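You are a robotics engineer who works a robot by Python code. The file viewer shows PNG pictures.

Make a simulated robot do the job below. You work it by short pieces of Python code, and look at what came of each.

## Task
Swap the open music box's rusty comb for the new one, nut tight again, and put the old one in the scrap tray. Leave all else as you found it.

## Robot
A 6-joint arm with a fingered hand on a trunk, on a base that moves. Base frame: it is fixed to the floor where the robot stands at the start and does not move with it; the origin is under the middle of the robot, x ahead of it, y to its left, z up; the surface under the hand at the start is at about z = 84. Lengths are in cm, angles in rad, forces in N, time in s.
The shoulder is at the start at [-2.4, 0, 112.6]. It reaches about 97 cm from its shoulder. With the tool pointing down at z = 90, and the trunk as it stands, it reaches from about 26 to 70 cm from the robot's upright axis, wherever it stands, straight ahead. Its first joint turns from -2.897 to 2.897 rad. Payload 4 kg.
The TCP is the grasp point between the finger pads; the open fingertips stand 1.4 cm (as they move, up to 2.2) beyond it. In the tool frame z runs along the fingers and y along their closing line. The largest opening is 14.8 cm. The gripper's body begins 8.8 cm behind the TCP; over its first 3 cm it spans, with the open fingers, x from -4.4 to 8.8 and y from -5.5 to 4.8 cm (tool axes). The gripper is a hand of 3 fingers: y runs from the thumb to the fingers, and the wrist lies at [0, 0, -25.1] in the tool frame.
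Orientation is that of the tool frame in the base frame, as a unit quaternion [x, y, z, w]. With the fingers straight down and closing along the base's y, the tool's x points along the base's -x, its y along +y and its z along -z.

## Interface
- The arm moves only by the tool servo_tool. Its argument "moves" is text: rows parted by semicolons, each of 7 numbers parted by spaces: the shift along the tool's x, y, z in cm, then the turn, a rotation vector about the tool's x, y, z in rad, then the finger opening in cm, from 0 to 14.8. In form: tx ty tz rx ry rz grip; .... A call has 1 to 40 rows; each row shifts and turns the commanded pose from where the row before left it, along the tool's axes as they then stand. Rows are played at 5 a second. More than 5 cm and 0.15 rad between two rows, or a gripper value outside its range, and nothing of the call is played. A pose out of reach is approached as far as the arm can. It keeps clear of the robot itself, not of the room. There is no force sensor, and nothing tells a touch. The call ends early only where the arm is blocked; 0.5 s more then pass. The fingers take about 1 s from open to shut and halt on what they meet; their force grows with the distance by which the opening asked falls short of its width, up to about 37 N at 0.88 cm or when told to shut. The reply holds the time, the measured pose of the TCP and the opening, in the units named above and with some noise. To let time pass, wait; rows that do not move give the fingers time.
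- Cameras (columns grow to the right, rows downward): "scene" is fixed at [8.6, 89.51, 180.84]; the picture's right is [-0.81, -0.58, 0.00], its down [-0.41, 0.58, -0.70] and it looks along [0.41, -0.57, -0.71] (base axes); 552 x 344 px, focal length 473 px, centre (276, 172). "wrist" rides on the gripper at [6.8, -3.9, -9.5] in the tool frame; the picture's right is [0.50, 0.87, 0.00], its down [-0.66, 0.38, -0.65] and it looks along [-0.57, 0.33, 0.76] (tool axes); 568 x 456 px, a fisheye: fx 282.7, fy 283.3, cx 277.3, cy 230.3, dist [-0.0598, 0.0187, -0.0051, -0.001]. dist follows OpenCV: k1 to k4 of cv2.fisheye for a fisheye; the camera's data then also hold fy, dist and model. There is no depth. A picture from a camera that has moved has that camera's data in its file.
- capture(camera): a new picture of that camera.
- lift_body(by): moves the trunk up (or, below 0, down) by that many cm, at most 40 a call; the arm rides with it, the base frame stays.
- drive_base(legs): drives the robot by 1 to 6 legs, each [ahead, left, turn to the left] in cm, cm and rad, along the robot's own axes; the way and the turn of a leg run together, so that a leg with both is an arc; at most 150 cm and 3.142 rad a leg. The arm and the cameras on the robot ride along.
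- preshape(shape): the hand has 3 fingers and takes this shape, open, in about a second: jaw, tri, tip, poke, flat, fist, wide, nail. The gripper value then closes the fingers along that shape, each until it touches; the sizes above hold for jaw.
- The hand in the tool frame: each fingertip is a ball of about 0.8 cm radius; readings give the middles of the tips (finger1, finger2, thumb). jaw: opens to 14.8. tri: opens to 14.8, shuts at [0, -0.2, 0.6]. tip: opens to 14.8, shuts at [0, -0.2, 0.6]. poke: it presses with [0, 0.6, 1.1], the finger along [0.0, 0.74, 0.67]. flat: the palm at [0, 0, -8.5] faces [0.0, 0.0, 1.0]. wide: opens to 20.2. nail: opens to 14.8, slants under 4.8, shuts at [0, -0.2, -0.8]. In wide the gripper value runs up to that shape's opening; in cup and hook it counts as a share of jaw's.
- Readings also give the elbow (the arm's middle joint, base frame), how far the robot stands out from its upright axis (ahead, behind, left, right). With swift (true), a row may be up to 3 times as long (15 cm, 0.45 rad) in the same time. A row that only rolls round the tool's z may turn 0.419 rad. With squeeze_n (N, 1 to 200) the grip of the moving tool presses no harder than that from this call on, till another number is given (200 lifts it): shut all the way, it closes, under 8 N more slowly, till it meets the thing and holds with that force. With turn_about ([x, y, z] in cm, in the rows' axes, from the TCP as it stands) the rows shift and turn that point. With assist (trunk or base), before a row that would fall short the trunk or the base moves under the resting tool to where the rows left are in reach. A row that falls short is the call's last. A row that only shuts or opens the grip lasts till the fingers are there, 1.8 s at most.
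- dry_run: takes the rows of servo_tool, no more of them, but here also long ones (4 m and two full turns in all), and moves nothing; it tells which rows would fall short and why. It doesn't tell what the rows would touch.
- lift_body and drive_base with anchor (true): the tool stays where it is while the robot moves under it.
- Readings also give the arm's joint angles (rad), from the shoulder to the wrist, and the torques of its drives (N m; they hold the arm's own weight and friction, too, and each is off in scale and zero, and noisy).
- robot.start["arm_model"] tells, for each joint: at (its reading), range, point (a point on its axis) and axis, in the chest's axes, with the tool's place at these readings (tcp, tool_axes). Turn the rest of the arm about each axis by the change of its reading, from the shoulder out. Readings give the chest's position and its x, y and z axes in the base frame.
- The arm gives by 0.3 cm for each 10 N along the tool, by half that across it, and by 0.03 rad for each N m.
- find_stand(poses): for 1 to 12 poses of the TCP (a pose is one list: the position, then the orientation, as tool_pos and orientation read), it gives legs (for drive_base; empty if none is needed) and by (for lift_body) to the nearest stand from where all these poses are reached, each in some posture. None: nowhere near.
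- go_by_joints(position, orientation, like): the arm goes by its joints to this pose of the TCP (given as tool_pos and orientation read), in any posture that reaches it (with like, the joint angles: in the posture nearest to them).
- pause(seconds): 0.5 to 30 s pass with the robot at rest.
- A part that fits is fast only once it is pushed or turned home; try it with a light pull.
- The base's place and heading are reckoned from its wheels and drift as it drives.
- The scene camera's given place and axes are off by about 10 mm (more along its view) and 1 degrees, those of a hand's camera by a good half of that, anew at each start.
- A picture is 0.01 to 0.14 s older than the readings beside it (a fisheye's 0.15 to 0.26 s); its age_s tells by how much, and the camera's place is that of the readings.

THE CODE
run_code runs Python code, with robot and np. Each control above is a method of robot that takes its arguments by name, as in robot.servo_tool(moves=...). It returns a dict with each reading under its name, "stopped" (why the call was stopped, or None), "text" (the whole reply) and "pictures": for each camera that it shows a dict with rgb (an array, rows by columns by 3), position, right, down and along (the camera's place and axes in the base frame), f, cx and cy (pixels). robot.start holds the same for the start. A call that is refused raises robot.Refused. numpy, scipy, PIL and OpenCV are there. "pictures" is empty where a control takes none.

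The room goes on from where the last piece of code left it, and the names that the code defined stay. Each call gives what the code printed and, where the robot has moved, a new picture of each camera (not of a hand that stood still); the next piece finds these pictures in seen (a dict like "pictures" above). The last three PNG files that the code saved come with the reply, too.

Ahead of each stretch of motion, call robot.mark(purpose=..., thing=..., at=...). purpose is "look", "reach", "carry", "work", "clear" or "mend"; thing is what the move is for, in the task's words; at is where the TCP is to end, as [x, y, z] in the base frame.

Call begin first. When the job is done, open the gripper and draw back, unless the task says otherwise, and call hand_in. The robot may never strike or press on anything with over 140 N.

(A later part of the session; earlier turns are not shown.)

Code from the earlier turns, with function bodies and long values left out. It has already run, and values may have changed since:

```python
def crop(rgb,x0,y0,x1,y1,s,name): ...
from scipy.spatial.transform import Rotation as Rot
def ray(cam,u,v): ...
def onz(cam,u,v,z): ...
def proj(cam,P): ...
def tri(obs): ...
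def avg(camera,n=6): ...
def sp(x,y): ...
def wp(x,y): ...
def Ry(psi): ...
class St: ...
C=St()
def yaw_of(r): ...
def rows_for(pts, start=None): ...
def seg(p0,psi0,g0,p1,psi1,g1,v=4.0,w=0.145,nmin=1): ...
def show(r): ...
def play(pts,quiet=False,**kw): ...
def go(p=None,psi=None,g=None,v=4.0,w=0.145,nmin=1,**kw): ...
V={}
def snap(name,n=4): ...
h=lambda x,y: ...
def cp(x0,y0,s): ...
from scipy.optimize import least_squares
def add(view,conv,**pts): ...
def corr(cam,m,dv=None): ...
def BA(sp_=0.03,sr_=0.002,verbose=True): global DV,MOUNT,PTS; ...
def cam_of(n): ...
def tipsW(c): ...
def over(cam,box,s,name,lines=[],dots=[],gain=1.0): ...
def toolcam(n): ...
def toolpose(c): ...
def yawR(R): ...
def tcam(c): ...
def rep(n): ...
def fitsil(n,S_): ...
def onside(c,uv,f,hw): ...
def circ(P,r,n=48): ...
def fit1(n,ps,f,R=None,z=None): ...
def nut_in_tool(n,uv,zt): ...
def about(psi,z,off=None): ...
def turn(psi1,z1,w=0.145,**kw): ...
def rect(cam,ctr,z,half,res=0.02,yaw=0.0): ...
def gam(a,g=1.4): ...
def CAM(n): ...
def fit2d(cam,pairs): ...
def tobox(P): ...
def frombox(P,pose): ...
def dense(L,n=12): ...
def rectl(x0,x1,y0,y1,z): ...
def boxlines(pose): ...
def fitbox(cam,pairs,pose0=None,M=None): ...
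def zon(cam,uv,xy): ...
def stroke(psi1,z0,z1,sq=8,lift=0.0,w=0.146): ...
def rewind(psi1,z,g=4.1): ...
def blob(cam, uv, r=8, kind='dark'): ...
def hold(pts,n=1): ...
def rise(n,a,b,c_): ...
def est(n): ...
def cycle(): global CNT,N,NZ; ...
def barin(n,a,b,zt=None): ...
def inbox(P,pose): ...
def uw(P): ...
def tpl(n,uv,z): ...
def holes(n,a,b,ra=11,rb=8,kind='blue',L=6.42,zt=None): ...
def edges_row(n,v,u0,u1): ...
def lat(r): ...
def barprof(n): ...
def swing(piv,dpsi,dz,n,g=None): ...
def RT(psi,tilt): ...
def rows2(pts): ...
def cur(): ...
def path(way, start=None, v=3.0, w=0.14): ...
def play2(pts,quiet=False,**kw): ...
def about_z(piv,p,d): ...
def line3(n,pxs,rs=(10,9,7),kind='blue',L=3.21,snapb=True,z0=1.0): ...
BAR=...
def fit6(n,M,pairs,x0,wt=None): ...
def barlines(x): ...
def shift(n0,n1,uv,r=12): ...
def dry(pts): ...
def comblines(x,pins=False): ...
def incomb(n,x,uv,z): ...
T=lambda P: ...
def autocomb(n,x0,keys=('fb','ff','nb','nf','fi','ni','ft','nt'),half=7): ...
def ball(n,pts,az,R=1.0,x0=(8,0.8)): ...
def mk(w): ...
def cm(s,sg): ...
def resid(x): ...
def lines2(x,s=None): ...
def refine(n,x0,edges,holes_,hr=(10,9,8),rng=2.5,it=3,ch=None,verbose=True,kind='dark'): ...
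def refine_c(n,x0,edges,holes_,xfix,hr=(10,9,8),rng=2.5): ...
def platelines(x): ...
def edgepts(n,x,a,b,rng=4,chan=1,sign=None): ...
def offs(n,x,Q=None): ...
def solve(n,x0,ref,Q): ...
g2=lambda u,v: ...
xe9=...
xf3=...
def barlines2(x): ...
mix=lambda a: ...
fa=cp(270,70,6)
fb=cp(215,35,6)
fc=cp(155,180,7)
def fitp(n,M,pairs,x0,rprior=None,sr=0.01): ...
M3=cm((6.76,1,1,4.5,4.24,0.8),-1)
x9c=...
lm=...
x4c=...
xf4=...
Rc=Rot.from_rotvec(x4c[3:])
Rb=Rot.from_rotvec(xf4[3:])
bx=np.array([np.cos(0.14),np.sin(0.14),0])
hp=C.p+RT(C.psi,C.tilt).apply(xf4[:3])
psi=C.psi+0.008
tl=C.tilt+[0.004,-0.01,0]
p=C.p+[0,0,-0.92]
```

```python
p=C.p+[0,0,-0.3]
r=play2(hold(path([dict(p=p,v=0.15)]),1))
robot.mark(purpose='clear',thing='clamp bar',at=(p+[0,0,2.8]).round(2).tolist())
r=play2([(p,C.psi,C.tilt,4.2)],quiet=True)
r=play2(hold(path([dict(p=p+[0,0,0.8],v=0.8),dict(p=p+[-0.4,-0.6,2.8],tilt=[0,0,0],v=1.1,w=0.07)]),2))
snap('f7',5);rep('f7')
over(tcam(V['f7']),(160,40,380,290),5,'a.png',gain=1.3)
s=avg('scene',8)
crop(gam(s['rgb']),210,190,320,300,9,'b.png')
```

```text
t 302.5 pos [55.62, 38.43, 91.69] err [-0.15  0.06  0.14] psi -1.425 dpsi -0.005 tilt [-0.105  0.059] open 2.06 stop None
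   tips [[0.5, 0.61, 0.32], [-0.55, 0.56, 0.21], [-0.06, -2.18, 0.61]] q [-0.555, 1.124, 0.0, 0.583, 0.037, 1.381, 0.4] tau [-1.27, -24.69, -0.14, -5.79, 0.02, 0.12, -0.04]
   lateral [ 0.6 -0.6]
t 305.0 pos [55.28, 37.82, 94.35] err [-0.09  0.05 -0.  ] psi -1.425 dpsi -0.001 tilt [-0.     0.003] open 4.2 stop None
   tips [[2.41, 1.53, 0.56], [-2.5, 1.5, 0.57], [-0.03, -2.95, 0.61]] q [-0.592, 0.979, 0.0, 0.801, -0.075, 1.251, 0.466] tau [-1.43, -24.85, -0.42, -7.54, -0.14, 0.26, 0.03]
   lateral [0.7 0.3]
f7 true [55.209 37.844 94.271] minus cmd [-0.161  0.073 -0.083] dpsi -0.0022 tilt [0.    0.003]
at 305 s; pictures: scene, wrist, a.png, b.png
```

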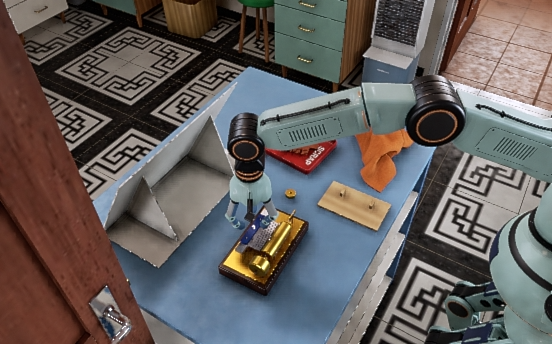

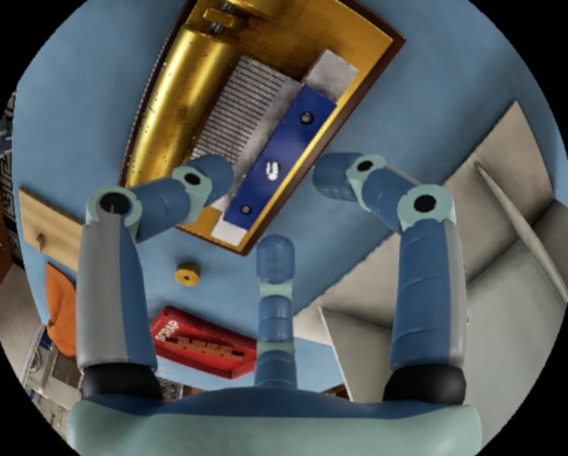

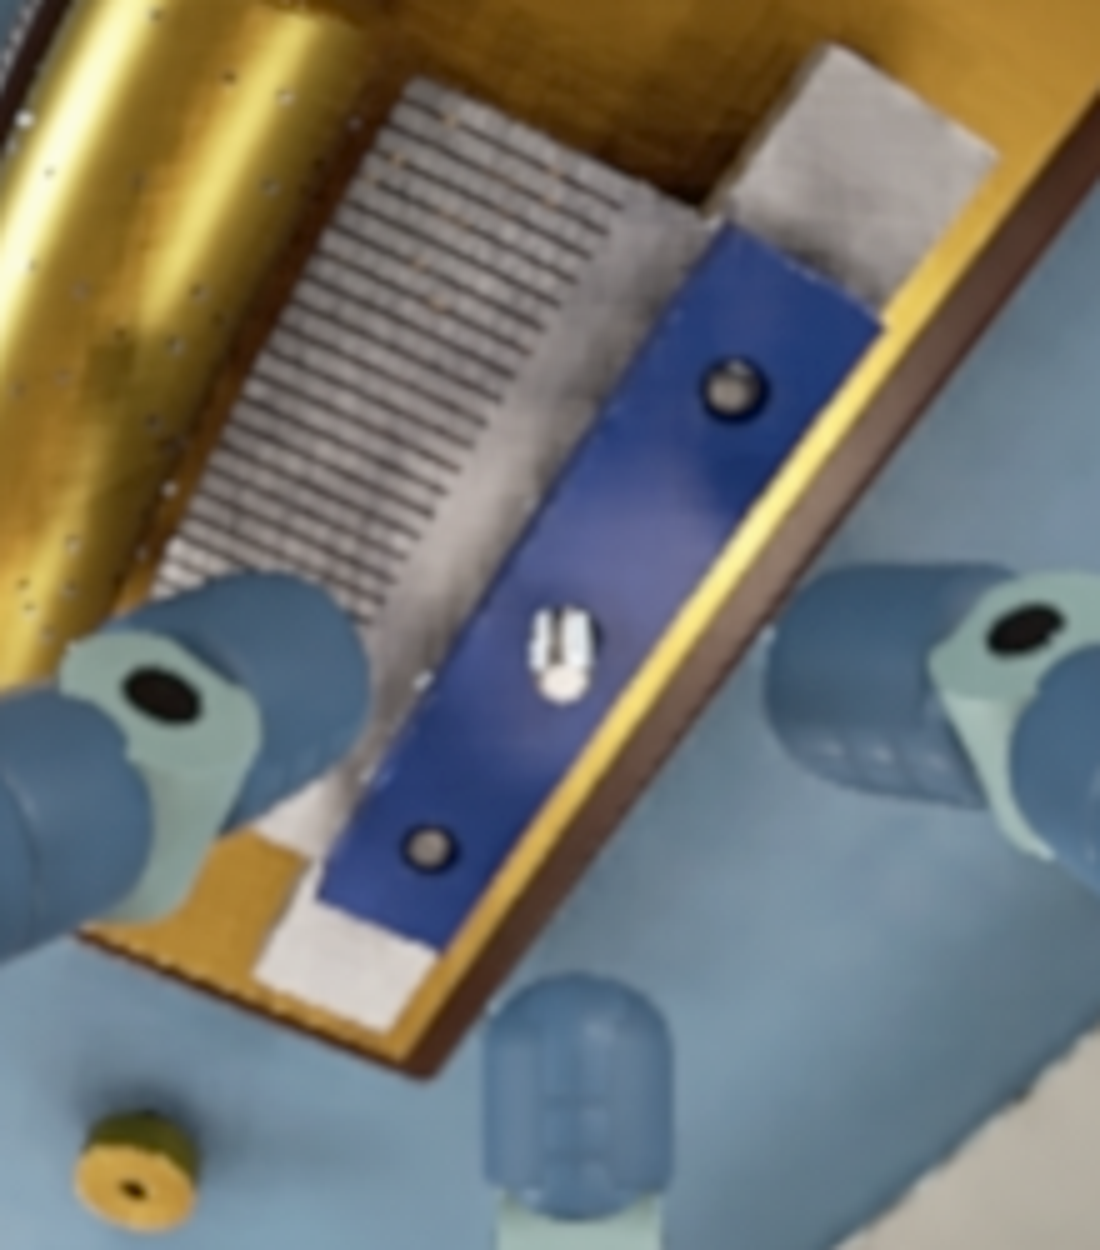

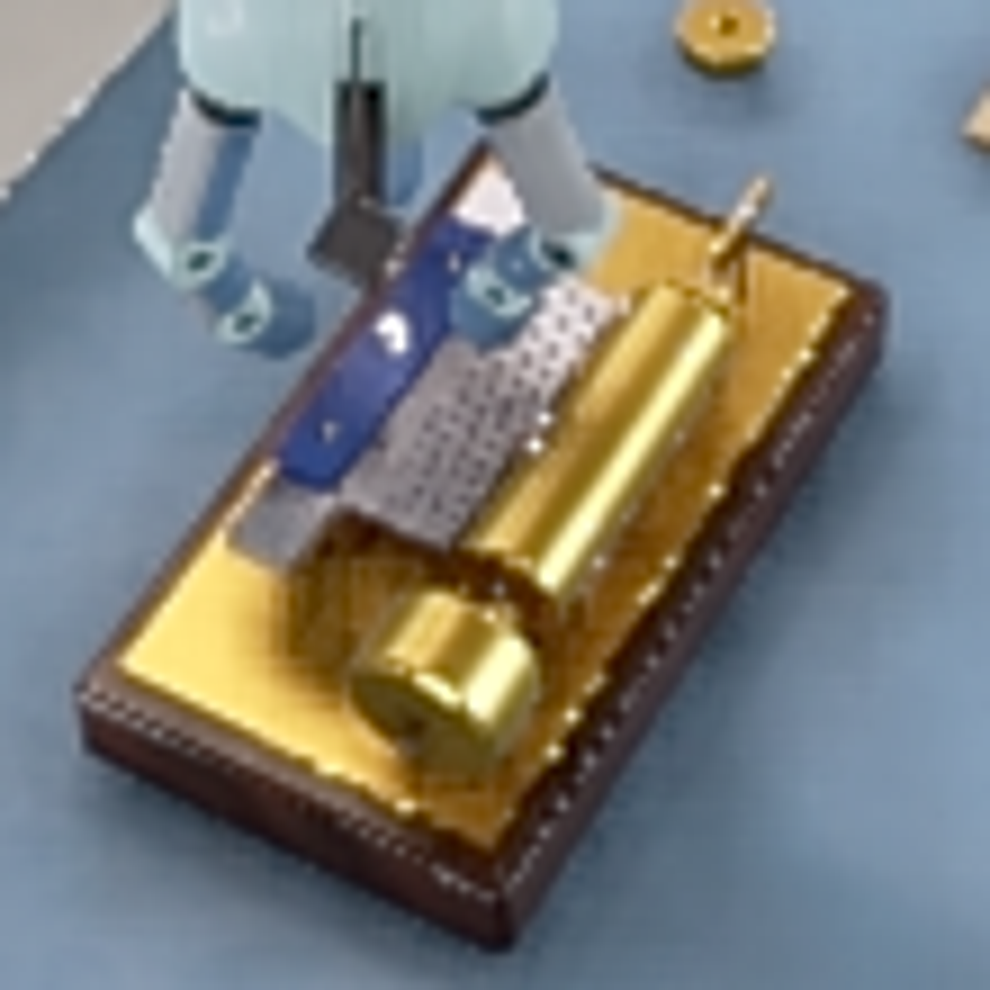

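```python
obs=[(CAM('f1'),*blob(CAM('f1'),(205,30),11,'dark')),(CAM('f2'),*blob(CAM('f2'),(188,33),12,'dark')),(CAM('f7'),*blob(CAM('f7'),(186,277),5,'dark')),(CAM('n5'),*blob(CAM('n5'),(278,184),9,'dark'))]
NP,res=tri(obs);print(NP,res)
f=cp(160,40,5)
x7b=fitp('f7',BAR,{'hf':f(735,390),'hn':f(430,848),'fr':f(888,327),'fl':f(736,224),'nl':f(316,897),'nr':f(440,954)},[0.3,-0.5,3.7,0,0,0])
p_,R_=toolpose(V['f7']);print('bar top centre',est('f7')+R_.apply(x7b[:3]),'stud top in bar',incomb('f7',x7b,f(563,681),-1.0))
C.p=est('f7');C.psi-=0.002
tgt=np.array([NP[0],NP[1],85.7])
robot.mark(purpose='reach',thing='nut',at=tgt.round(2).tolist())
way=[dict(p=[55.8,33,95],psi=-1.1,v=2.5,w=0.145),dict(p=[56.6,25,92.5],psi=-0.4,v=2.5,w=0.145),dict(p=tgt+[0,0.8,3.6],psi=0.1,g=4.4,v=2.0,w=0.145),dict(p=tgt+[0,0,2.3],psi=0.25,v=0.9,w=0.1)]
r=play2(hold(path(way),2))
snap('g1',5);rep('g1')
over(tcam(V['g1']),(190,110,370,270),6,'a.png',gain=1.3)
```

```text
[57.036 19.732 85.221] [0.11, 0.15, 0.18, 0.12]
f7 pos [ 0.45  -0.358  3.71 ] rot [-0.001 -0.007  0.01 ] res [ 0.  -0.4 -0.2 -0.3  0.5 -0.2 -0.4  0.8 -0.8  0.   0.8  0.1  0.1 -0.1]
bar top centre [54.827 38.238 90.602] stud top in bar [-0.029 -0.029 -1.   ]
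t 308.5 pos [57.01, 19.75, 88.11] err [-0.03  0.02  0.11] psi 0.250 dpsi 0.005 tilt [-0.001  0.004] open 4.3 stop None
   tips [[2.48, 1.51, 0.58], [-2.57, 1.49, 0.62], [0.0, -3.01, 0.56]] q [-0.323, 0.834, 0.0, 1.264, -0.047, 0.918, -1.478] tau [-0.05, -22.96, -0.65, -6.48, -0.08, 0.29, 0.06]
   lateral [ 0.9 -0.1]
g1 true [57.073 19.59  88.078] minus cmd [ 0.037 -0.143  0.078] dpsi 0.0057 tilt [0.    0.003]
at 308 s; pictures: scene, wrist, a.png
```

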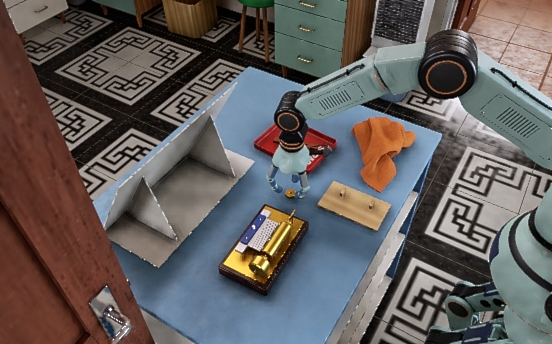

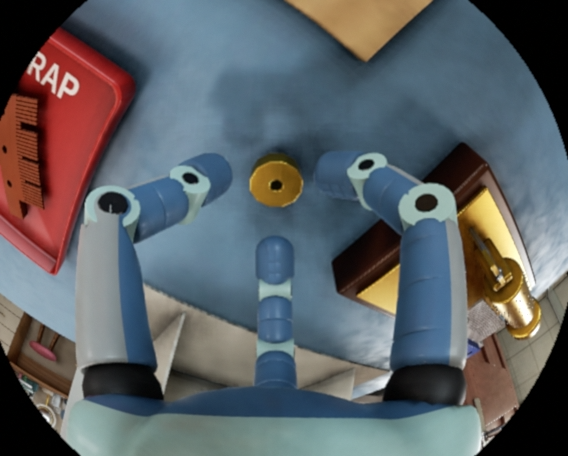

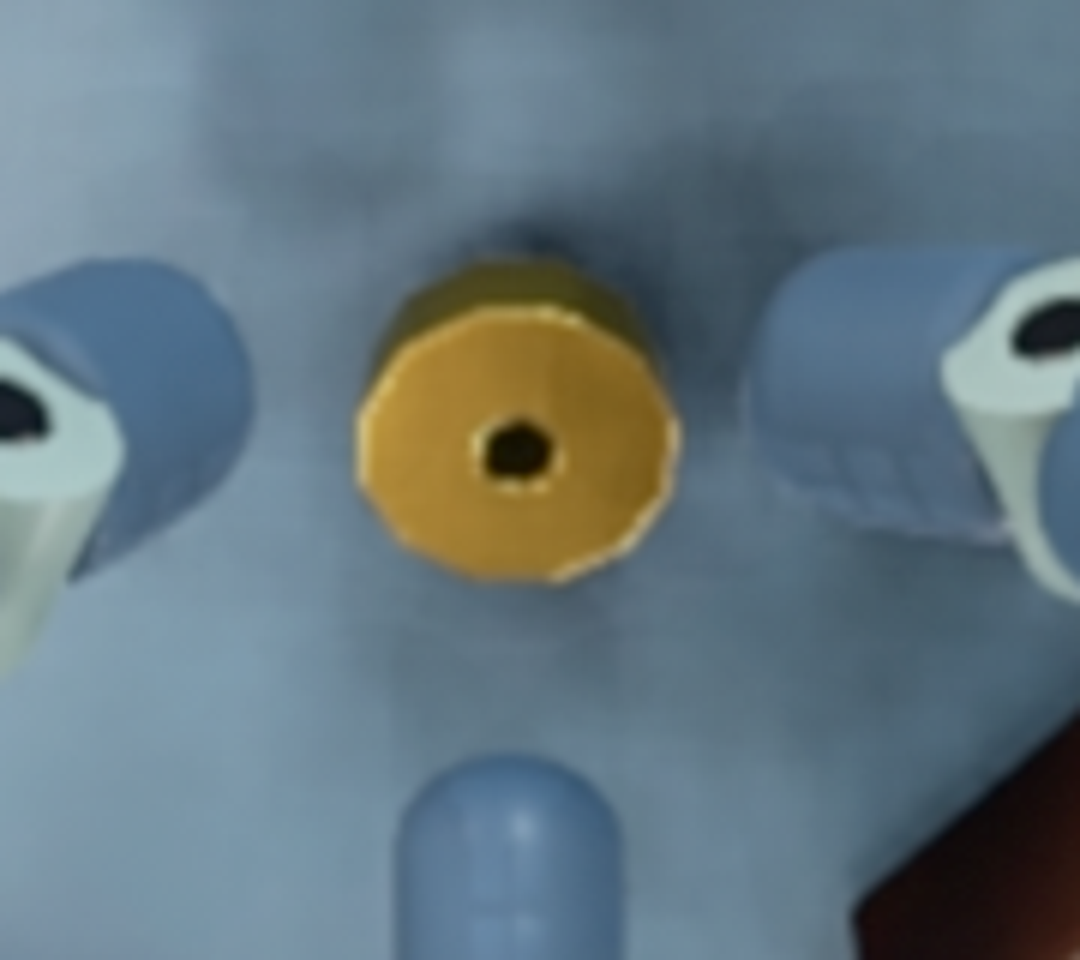

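```python
f=cp(190,110,6)
uv=blob(V['g1'],f(518,452),9,'dark');print(uv)
for z in (2.9,3.05,3.2): print(z,tpl('g1',uv,z),np.linalg.norm(tpl('g1',f(357,445),z)-tpl('g1',f(682,440),z)))
over(tcam(V['n2']),(190,130,370,290),6,'b.png',gain=1.3)
o=tpl('g1',uv,3.05)
p=C.p+Ry(C.psi).apply([o[0],o[1],3.05-0.68])
r=play2(hold(path([dict(p=p+[0,0,1.1],v=1.3),dict(p=p+[0,0,0.3],v=0.5),dict(p=p,v=0.3)]),1))
r=play2([(p,C.psi,C.tilt,0.0)],squeeze_n=8)
snap('g2',5);rep('g2')
over(tcam(V['g2']),(190,130,370,290),6,'a.png',gain=1.3)
```

```text
[276.003 184.767]
2.9 [-0.036  0.095  2.9  ] 2.7757871430426726
3.05 [-0.116  0.141  3.05 ] 2.809485475523874
3.2 [-0.197  0.187  3.2  ] 2.843183808005074
t 309.5 pos [57.2, 20.02, 85.64] err [0.09 0.12 0.01] psi 0.250 dpsi 0.005 tilt [-0.001  0.004] open 4.35 stop None
   tips [[2.48, 1.51, 0.58], [-2.57, 1.49, 0.62], [0.0, -3.01, 0.56]] q [-0.323, 0.876, 0.0, 1.255, -0.049, 0.887, -1.475] tau [-0.57, -23.72, 0.13, -5.89, -0.18, 0.07, 0.07]
   lateral [-0.1  0. ]
t 311.0 pos [57.21, 20.03, 85.66] err [0.1  0.13 0.03] psi 0.250 dpsi 0.005 tilt [-0.001  0.004] open 2.32 stop None
   tips [[1.52, 0.88, 0.58], [-1.56, 0.83, 0.59], [0.0, -2.0, 0.59]] q [-0.323, 0.876, 0.0, 1.255, -0.049, 0.885, -1.475] tau [-1.09, -23.4, -0.25, -6.09, -0.18, 0.17, 0.02]
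   lateral [0.3 0.2]
g2 true [57.104 19.802 85.683] minus cmd [-0.01  -0.096  0.053] dpsi 0.0051 tilt [-0.002  0.002]
at 311 s; pictures: scene, wrist, b.png, a.png
```

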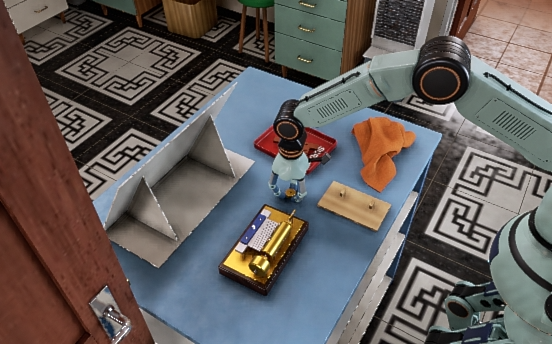

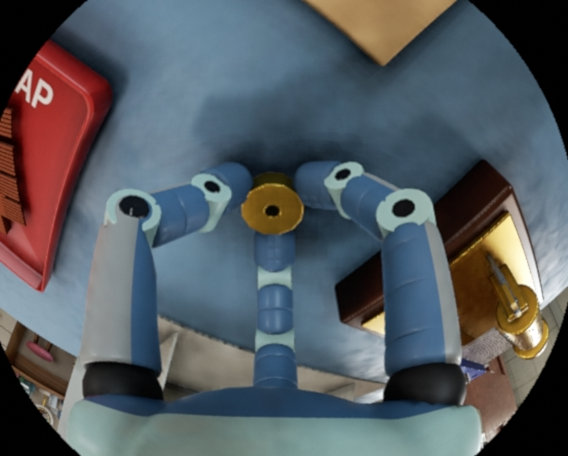

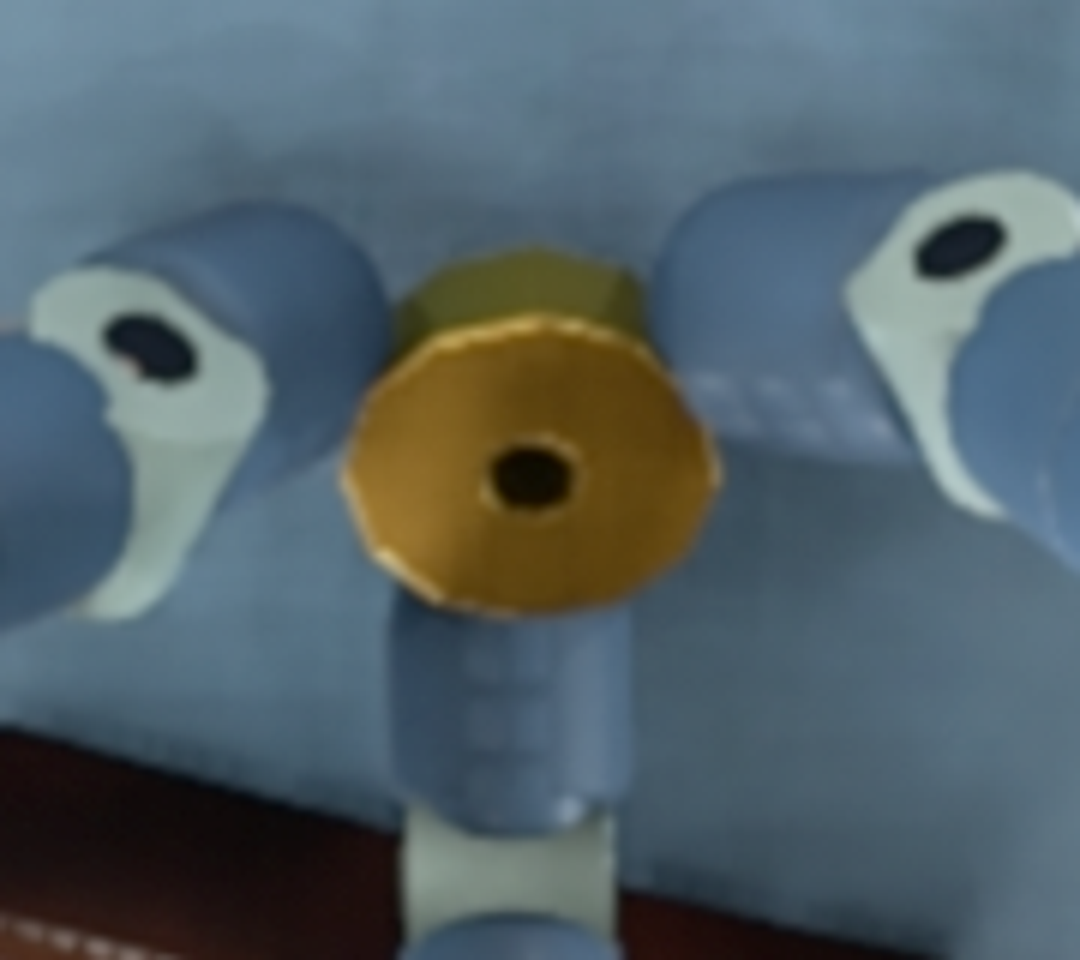

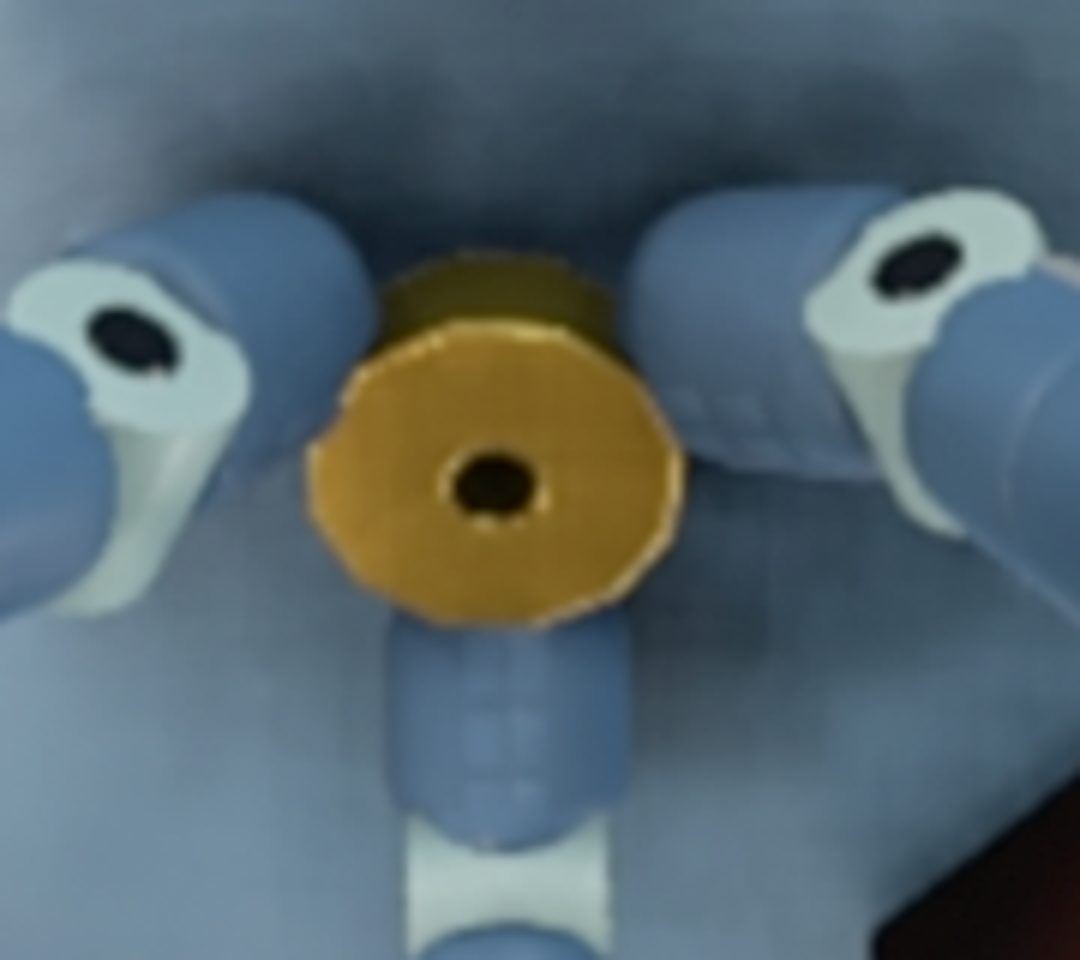

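```python
uvn=blob(V['g2'],(272,210.5),10,'dark');on=tpl('g2',uvn,0.66);print(uvn,on)
ST=np.array([54.83,38.24]);psi=1.95
C.psi+=0.004
hov=np.r_[ST,93.85]-Ry(psi).apply(on)
robot.mark(purpose='carry',thing='nut, onto the stud',at=[round(hov[0],2),round(hov[1],2),93.45])
p0=C.p.copy()
way=[dict(p=p0+[0,0,0.7],v=0.7),dict(p=p0+[0,0.6,3.2],psi=0.45,v=1.4,w=0.12),dict(p=[57,24.5,94],psi=0.95,v=2.2,w=0.145),dict(p=[56,32,96],psi=1.5,v=2.2,w=0.145),dict(p=hov+[0.1,-1.0,0.9],psi=1.88,v=2,w=0.145),dict(p=hov,psi=psi,v=0.5)]
r=play2(hold(path(way),3))
snap('g3',6);rep('g3')
over(tcam(V['g3']),(190,50,390,280),5,'a.png',gain=1.2)
```

```text
[271.984 210.405] [-0.092 -0.078  0.66 ]
t 315.1 pos [54.95, 38.17, 94.52] err [0.16 0.04 0.01] psi 1.950 dpsi -0.002 tilt [0.003 0.005] open 2.36 stop None
   tips [[1.61, 0.88, 0.55], [-1.56, 0.83, 0.59], [0.0, -2.0, 0.59]] q [-0.599, 0.969, 0.0, 0.815, -0.075, 1.243, -2.899] tau [-0.85, -25.87, -0.17, -7.03, -0.18, 0.07, 0.01]
   lateral [-0.1  0. ]
g3 true [55.014 38.113 94.606] minus cmd [ 0.222 -0.012  0.096] dpsi -0.0030 tilt [0.003 0.004]
at 315 s; pictures: scene, wrist, a.png
```

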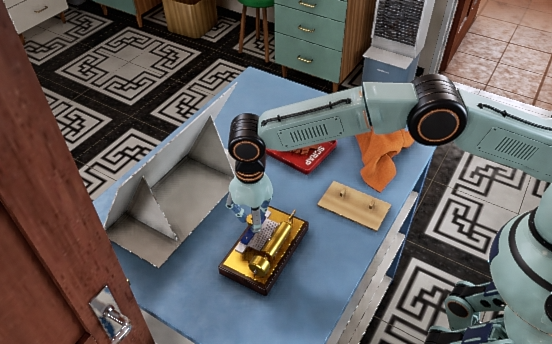

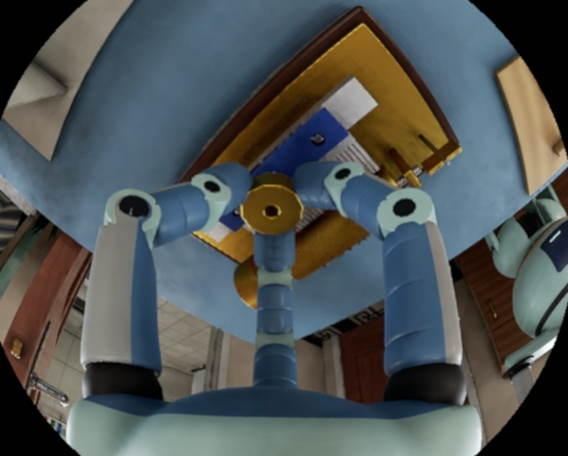

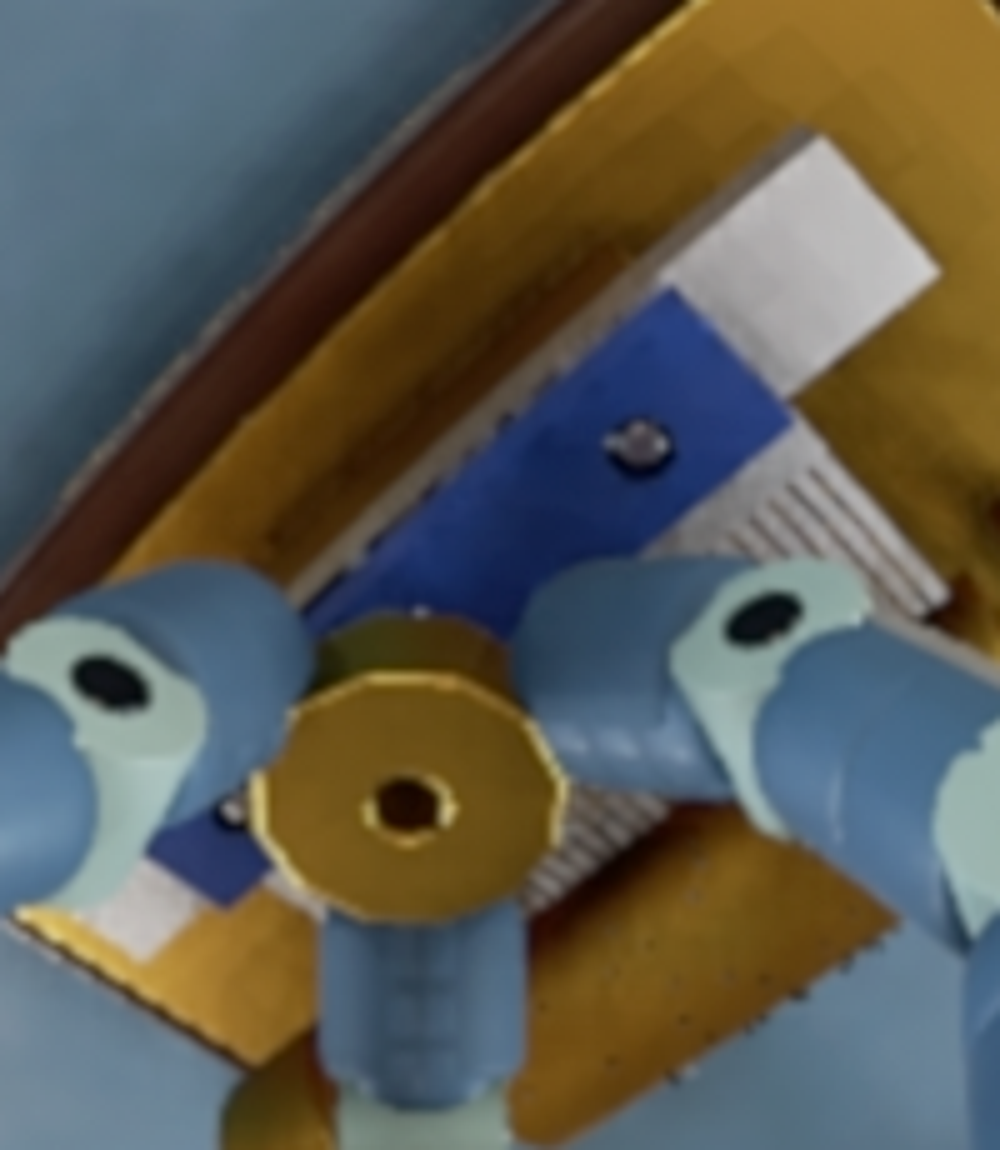

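```python
f=cp(190,50,5)
xg3=fitp('g3',BAR,{'hf':f(640,445),'hn':f(237,811),'fl':f(676,289),'fr':f(793,417),'nl':f(145,851),'nr':f(226,911)},[0,0,3.9,0,0,0.23],sr=0.006)
print('bar top z',est('g3')[2]-xg3[2])
uvn=blob(V['g3'],f(408,804),10,'dark')
for z in (0.55,0.66,0.77): print(z,tpl('g3',uvn,z),np.linalg.norm(tpl('g3',f(251,795),z)-tpl('g3',f(567,790),z)))
print('from g2: z',est('g2')[2],est('g1')[2])
uv1=blob(V['g1'],(276,185),9,'dark');uv2=blob(V['g2'],(272,210.5),10,'dark')
print(tri([(CAM('g1'),*uv1),(CAM('g2'),*uv2)]))
```

```text
g3 pos [-0.209  0.132  3.928] rot [-0.004  0.001  0.212] res [-0.4 -0.3  2.2  0.5 -0.3  1.3  0.2 -0.6 -4.3 -1.8  2.5  1.   0.   0.1]
bar top z 90.63463760708461
0.55 [-0.052 -0.157  0.55 ] 2.7942543081887488
0.66 [-0.125 -0.117  0.66 ] 2.824973451196471
0.77 [-0.198 -0.078  0.77 ] 2.8556925942041915
from g2: z 85.67137648632468 88.09420555682857
(array([57.036, 19.617, 85.32 ]), [0.02, 0.02])
at 315 s; pictures: none, as the robot has not moved
```

```python
over(tcam(V['g3']),(205,190,275,250),14,'a.png',gain=1.6)
xg3=fitp('g3',BAR,{'hf':f(640,445),'hn':f(237,811),'fl':f(676,289),'fr':f(793,417),'nr':f(226,911)},xg3,sr=0.006)
print('bar top z',est('g3')[2]-xg3[2])
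over(tcam(V['g3']),(190,50,390,280),5,'b.png',lines=barlines(xg3),gain=1.2)
```

```text
g3 pos [-0.156  0.021  3.813] rot [-0.005  0.004  0.229] res [-0.6 -0.6  0.  -0.3  0.2  0.9  0.4 -0.4 -0.   0.4 -0.  -0.1]
bar top z 90.7499952358214
at 315 s; pictures: a.png, b.png
```

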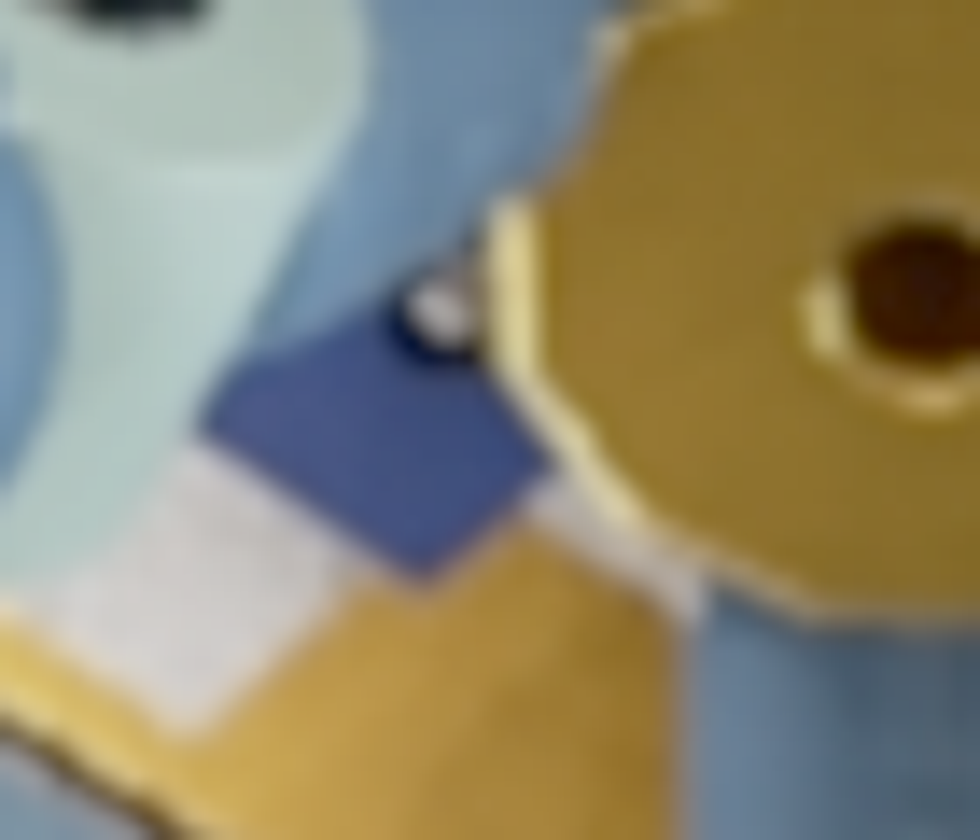

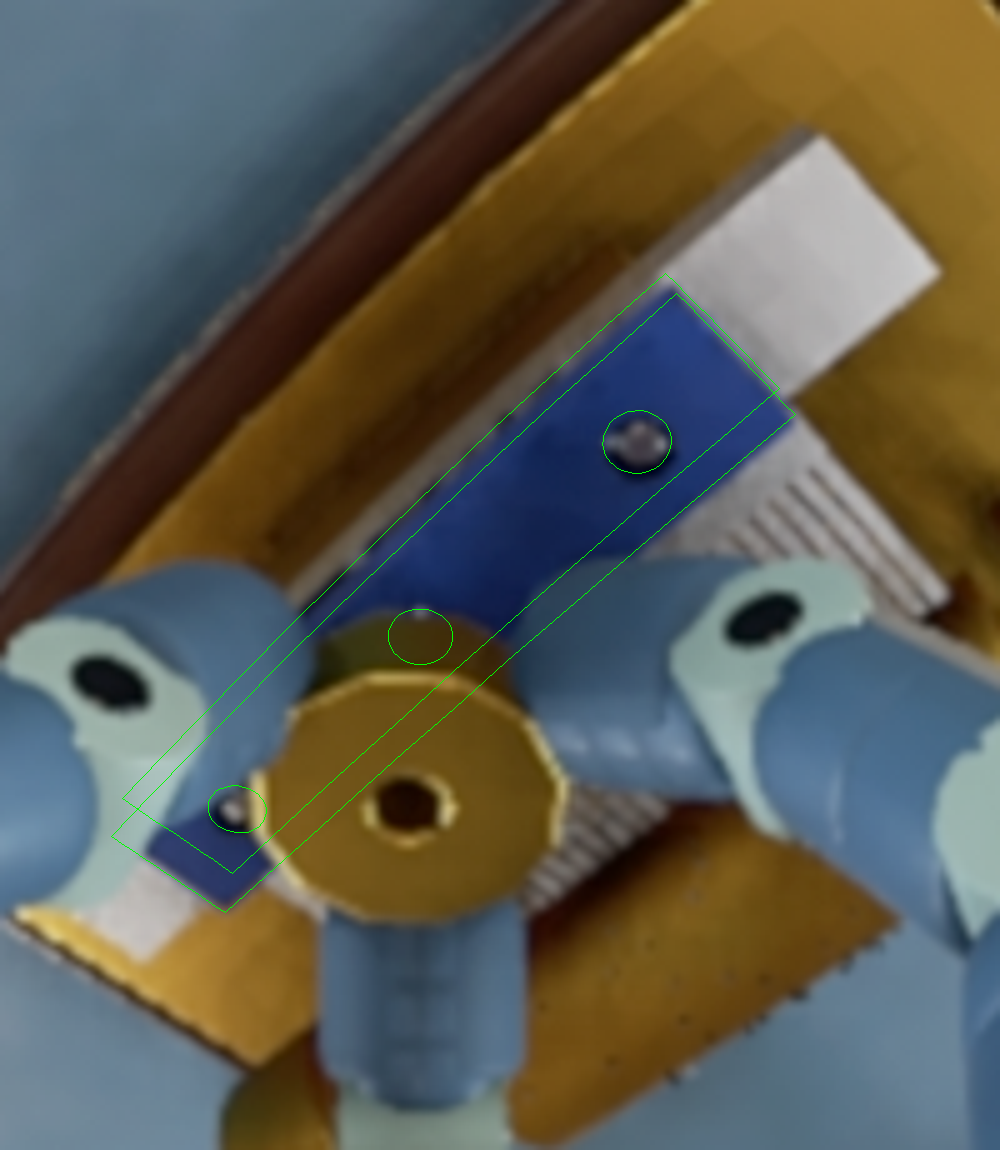

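```python
p=C.p+Ry(C.psi).apply([-0.11,0.18,0.25])
r=play2(hold(path([dict(p=p,n=2),dict(p=p+[0,0,-0.75],v=0.15)]),2))
snap('g4',5);rep('g4')
print(blob(V['g4'],(272,210.5),10,'dark'),uvn)
over(tcam(V['g4']),(190,50,390,280),5,'a.png',gain=1.2)
```

```text
t 317.0 pos [54.74, 38.17, 93.52] err [0.16 0.01 0.01] psi 1.950 dpsi -0.004 tilt [0.003 0.005] open 2.35 stop None
   tips [[1.76, 0.85, 0.65], [-1.59, 0.88, 0.52], [0.0, -2.0, 0.59]] q [-0.599, 0.972, 0.0, 0.841, -0.077, 1.216, -2.896] tau [-0.75, -25.54, -0.03, -7.1, -0.31, 0.14, 0.03]
   lateral [-0.1  0.6]
g4 true [54.658 38.141 93.557] minus cmd [ 0.075 -0.019  0.047] dpsi -0.0030 tilt [0.004 0.004]
[271.153 209.975] [270.868 210.555]
at 317 s; pictures: scene, wrist, a.png
```

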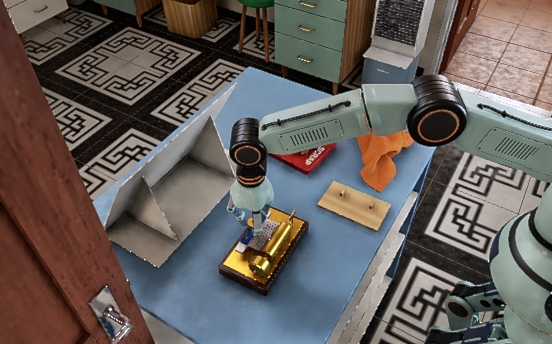

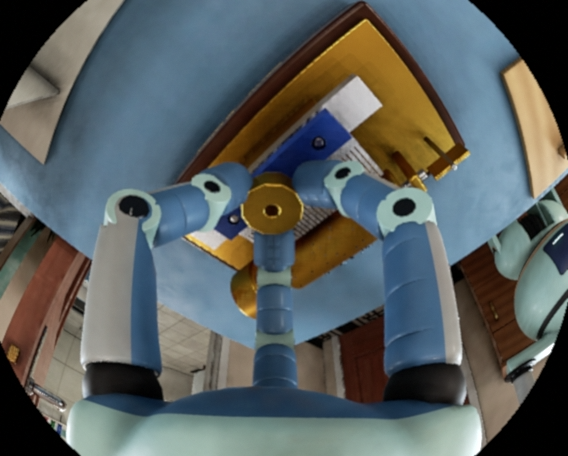

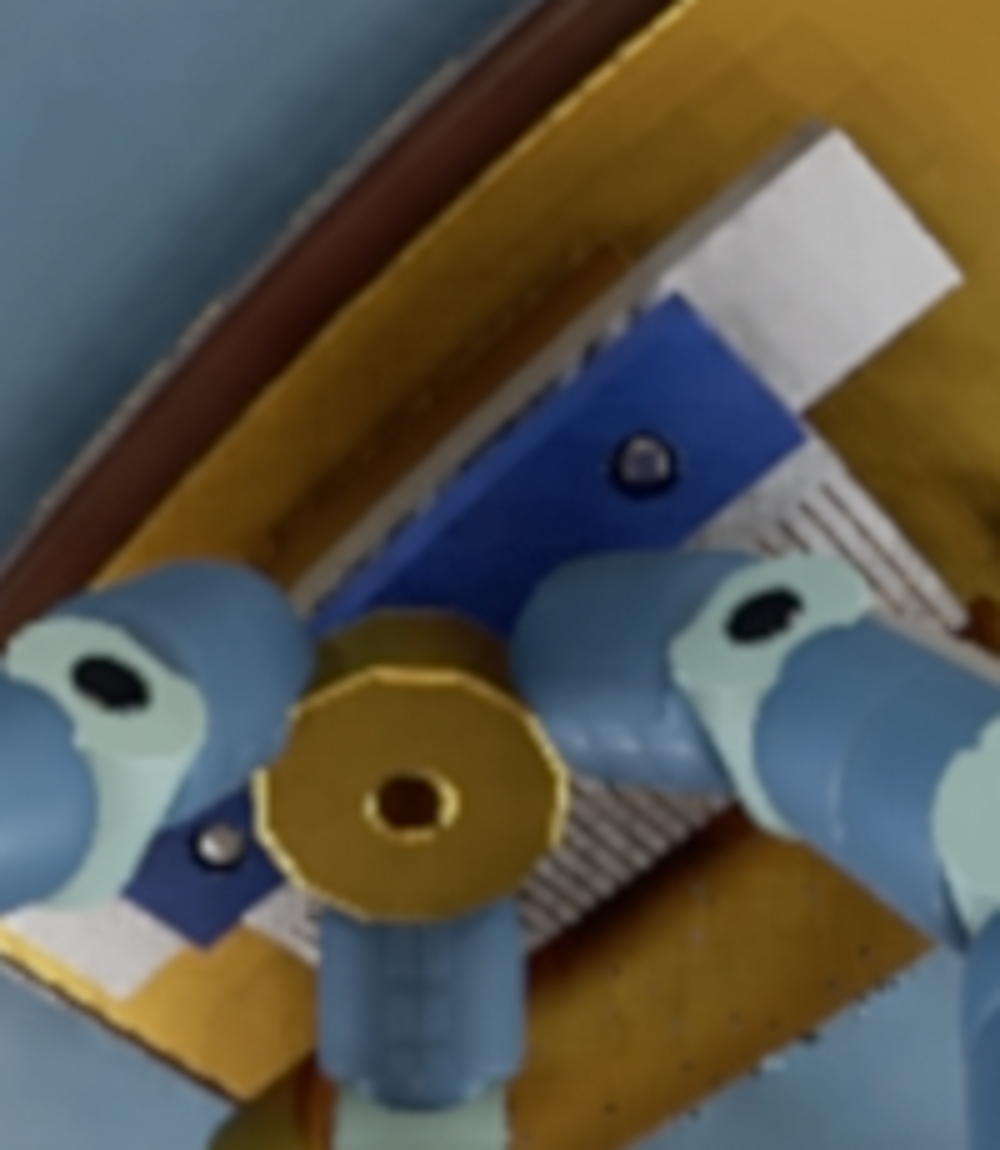

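```python
p=C.p+Ry(C.psi).apply([0.02,0,0.3])
r=play2(hold(path([dict(p=p,v=0.1)]),2))
snap('g5',5);rep('g5')
f=cp(190,50,5)
xg4=fitp('g4',BAR,{'hf':f(644,465),'hn':f(219,846),'fl':f(679,293),'fr':f(806,438),'nr':f(205,950)},xg3-[0,0,1,0,0,0],sr=0.006)
print(blob(V['g5'],(272,210.5),10,'dark'))
over(tcam(V['g5']),(190,50,390,280),5,'a.png',gain=1.2)
```

```text
t 318.3 pos [54.7, 38.46, 93.49] err [0.11 0.32 0.28] psi 1.950 dpsi -0.004 tilt [0.003 0.005] open 2.36 stop None
   tips [[1.76, 0.85, 0.65], [-1.59, 0.88, 0.52], [0.0, -2.0, 0.59]] q [-0.599, 0.972, 0.0, 0.845, -0.077, 1.211, -2.896] tau [-0.49, -23.99, -0.68, -5.58, -0.51, 0.04, 0.04]
   lateral [-0.9  1.1]
g5 true [54.727 38.161 93.348] minus cmd [0.136 0.019 0.138] dpsi -0.0040 tilt [0.003 0.004]
g4 pos [-0.051 -0.172  2.882] rot [-0.009  0.006  0.23 ] res [-0.9 -0.8 -0.5 -0.1  0.7  1.8  0.4 -1.2  0.3  0.3 -0.2 -0.3]
[271.238 210.971]
at 318 s; pictures: scene, wrist, a.png
```

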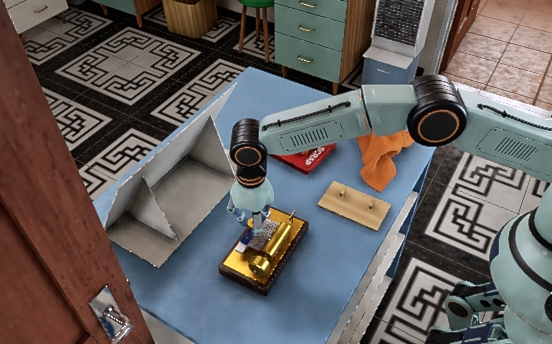

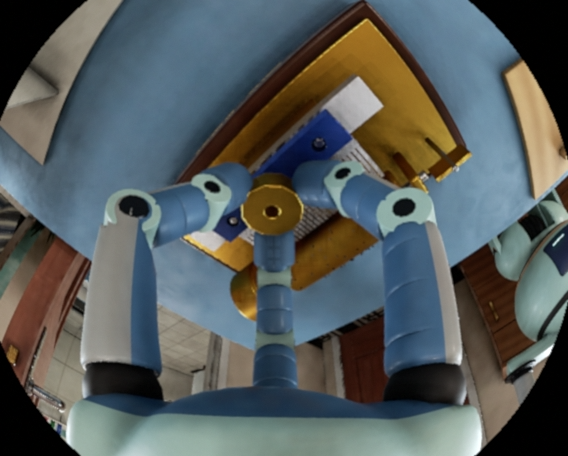

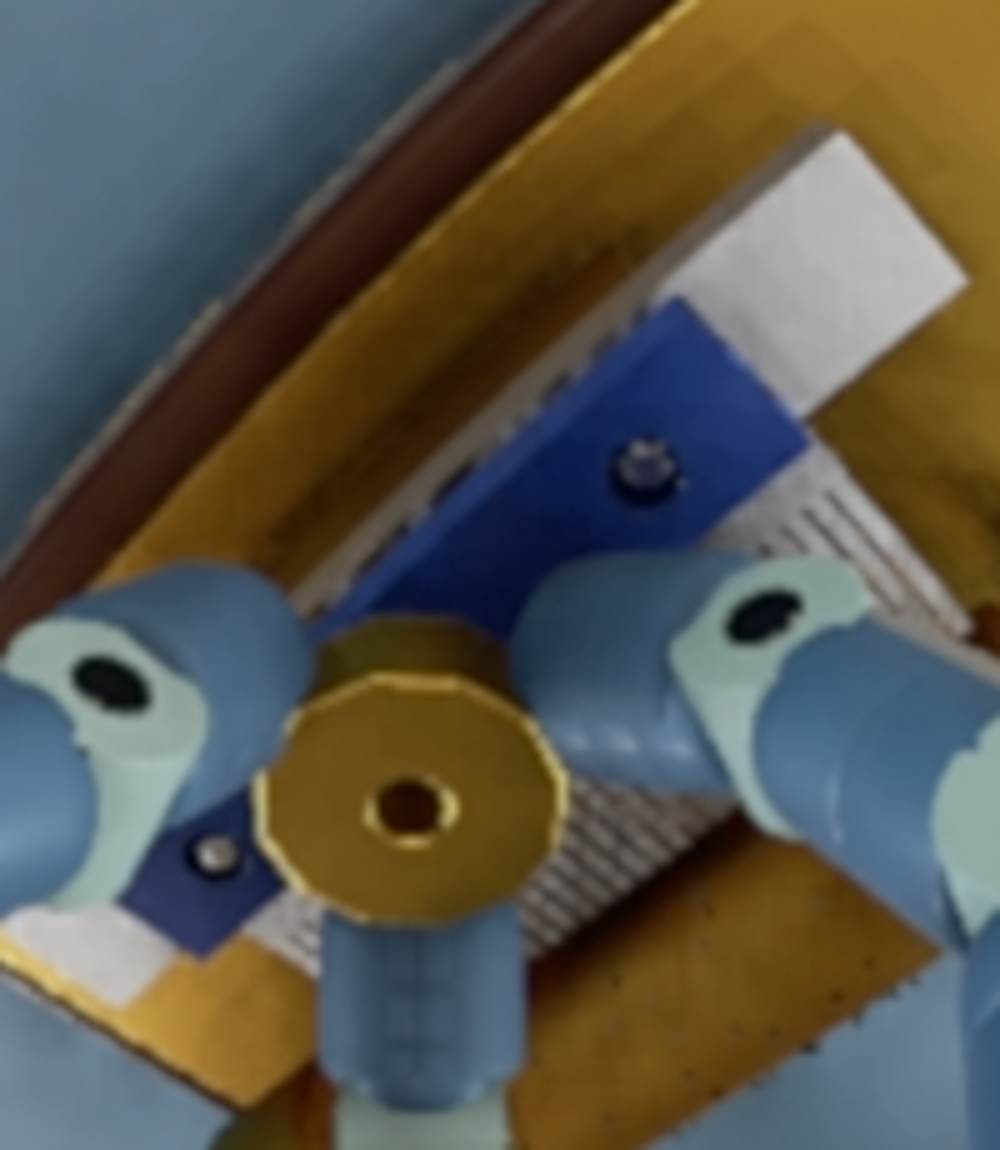

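```python
off=np.array([-0.045,-0.14,0]);AX=C.p+Ry(C.psi).apply(off);print(AX)
robot.mark(purpose='work',thing='nut, screw it down',at=[round(AX[0],2),round(AX[1],2),92.9])
ps0=C.psi;ps1=-3.8;z0=C.p[2];n=40
pts=[(np.r_[AX[:2],z0-0.1*t]-Ry(ps0+(ps1-ps0)*t).apply(off),ps0+(ps1-ps0)*t,C.tilt,0.0) for t in np.arange(1,n+1)/n]
r=play2(pts)
r=play2([pts[-1]],quiet=True)
snap('g6',5);rep('g6')
print(blob(V['g6'],(272,210.5),10,'dark'))
over(tcam(V['g6']),(190,50,390,280),5,'a.png',gain=1.2)
```

```text
[54.704 38.236 93.21 ]
t 326.7 pos [54.72, 38.07, 93.24] err [ 0.07 -0.03  0.13] psi -3.800 dpsi -0.008 tilt [0.001 0.002] open 2.46 stop None
   tips [[1.76, 0.85, 0.65], [-1.59, 0.88, 0.52], [-0.04, -1.99, 0.55]] q [-0.599, 0.979, 0.0, 0.834, -0.079, 1.22, 2.859] tau [-0.98, -25.52, -0.02, -6.9, -0.31, -0.05, 0.02]
   lateral [-0.8  0.2]
g6 true [54.664 38.11  93.295] minus cmd [0.01  0.012 0.185] dpsi -0.0060 tilt [0.001 0.001]
[271.374 211.468]
at 327 s; pictures: scene, wrist, a.png
```

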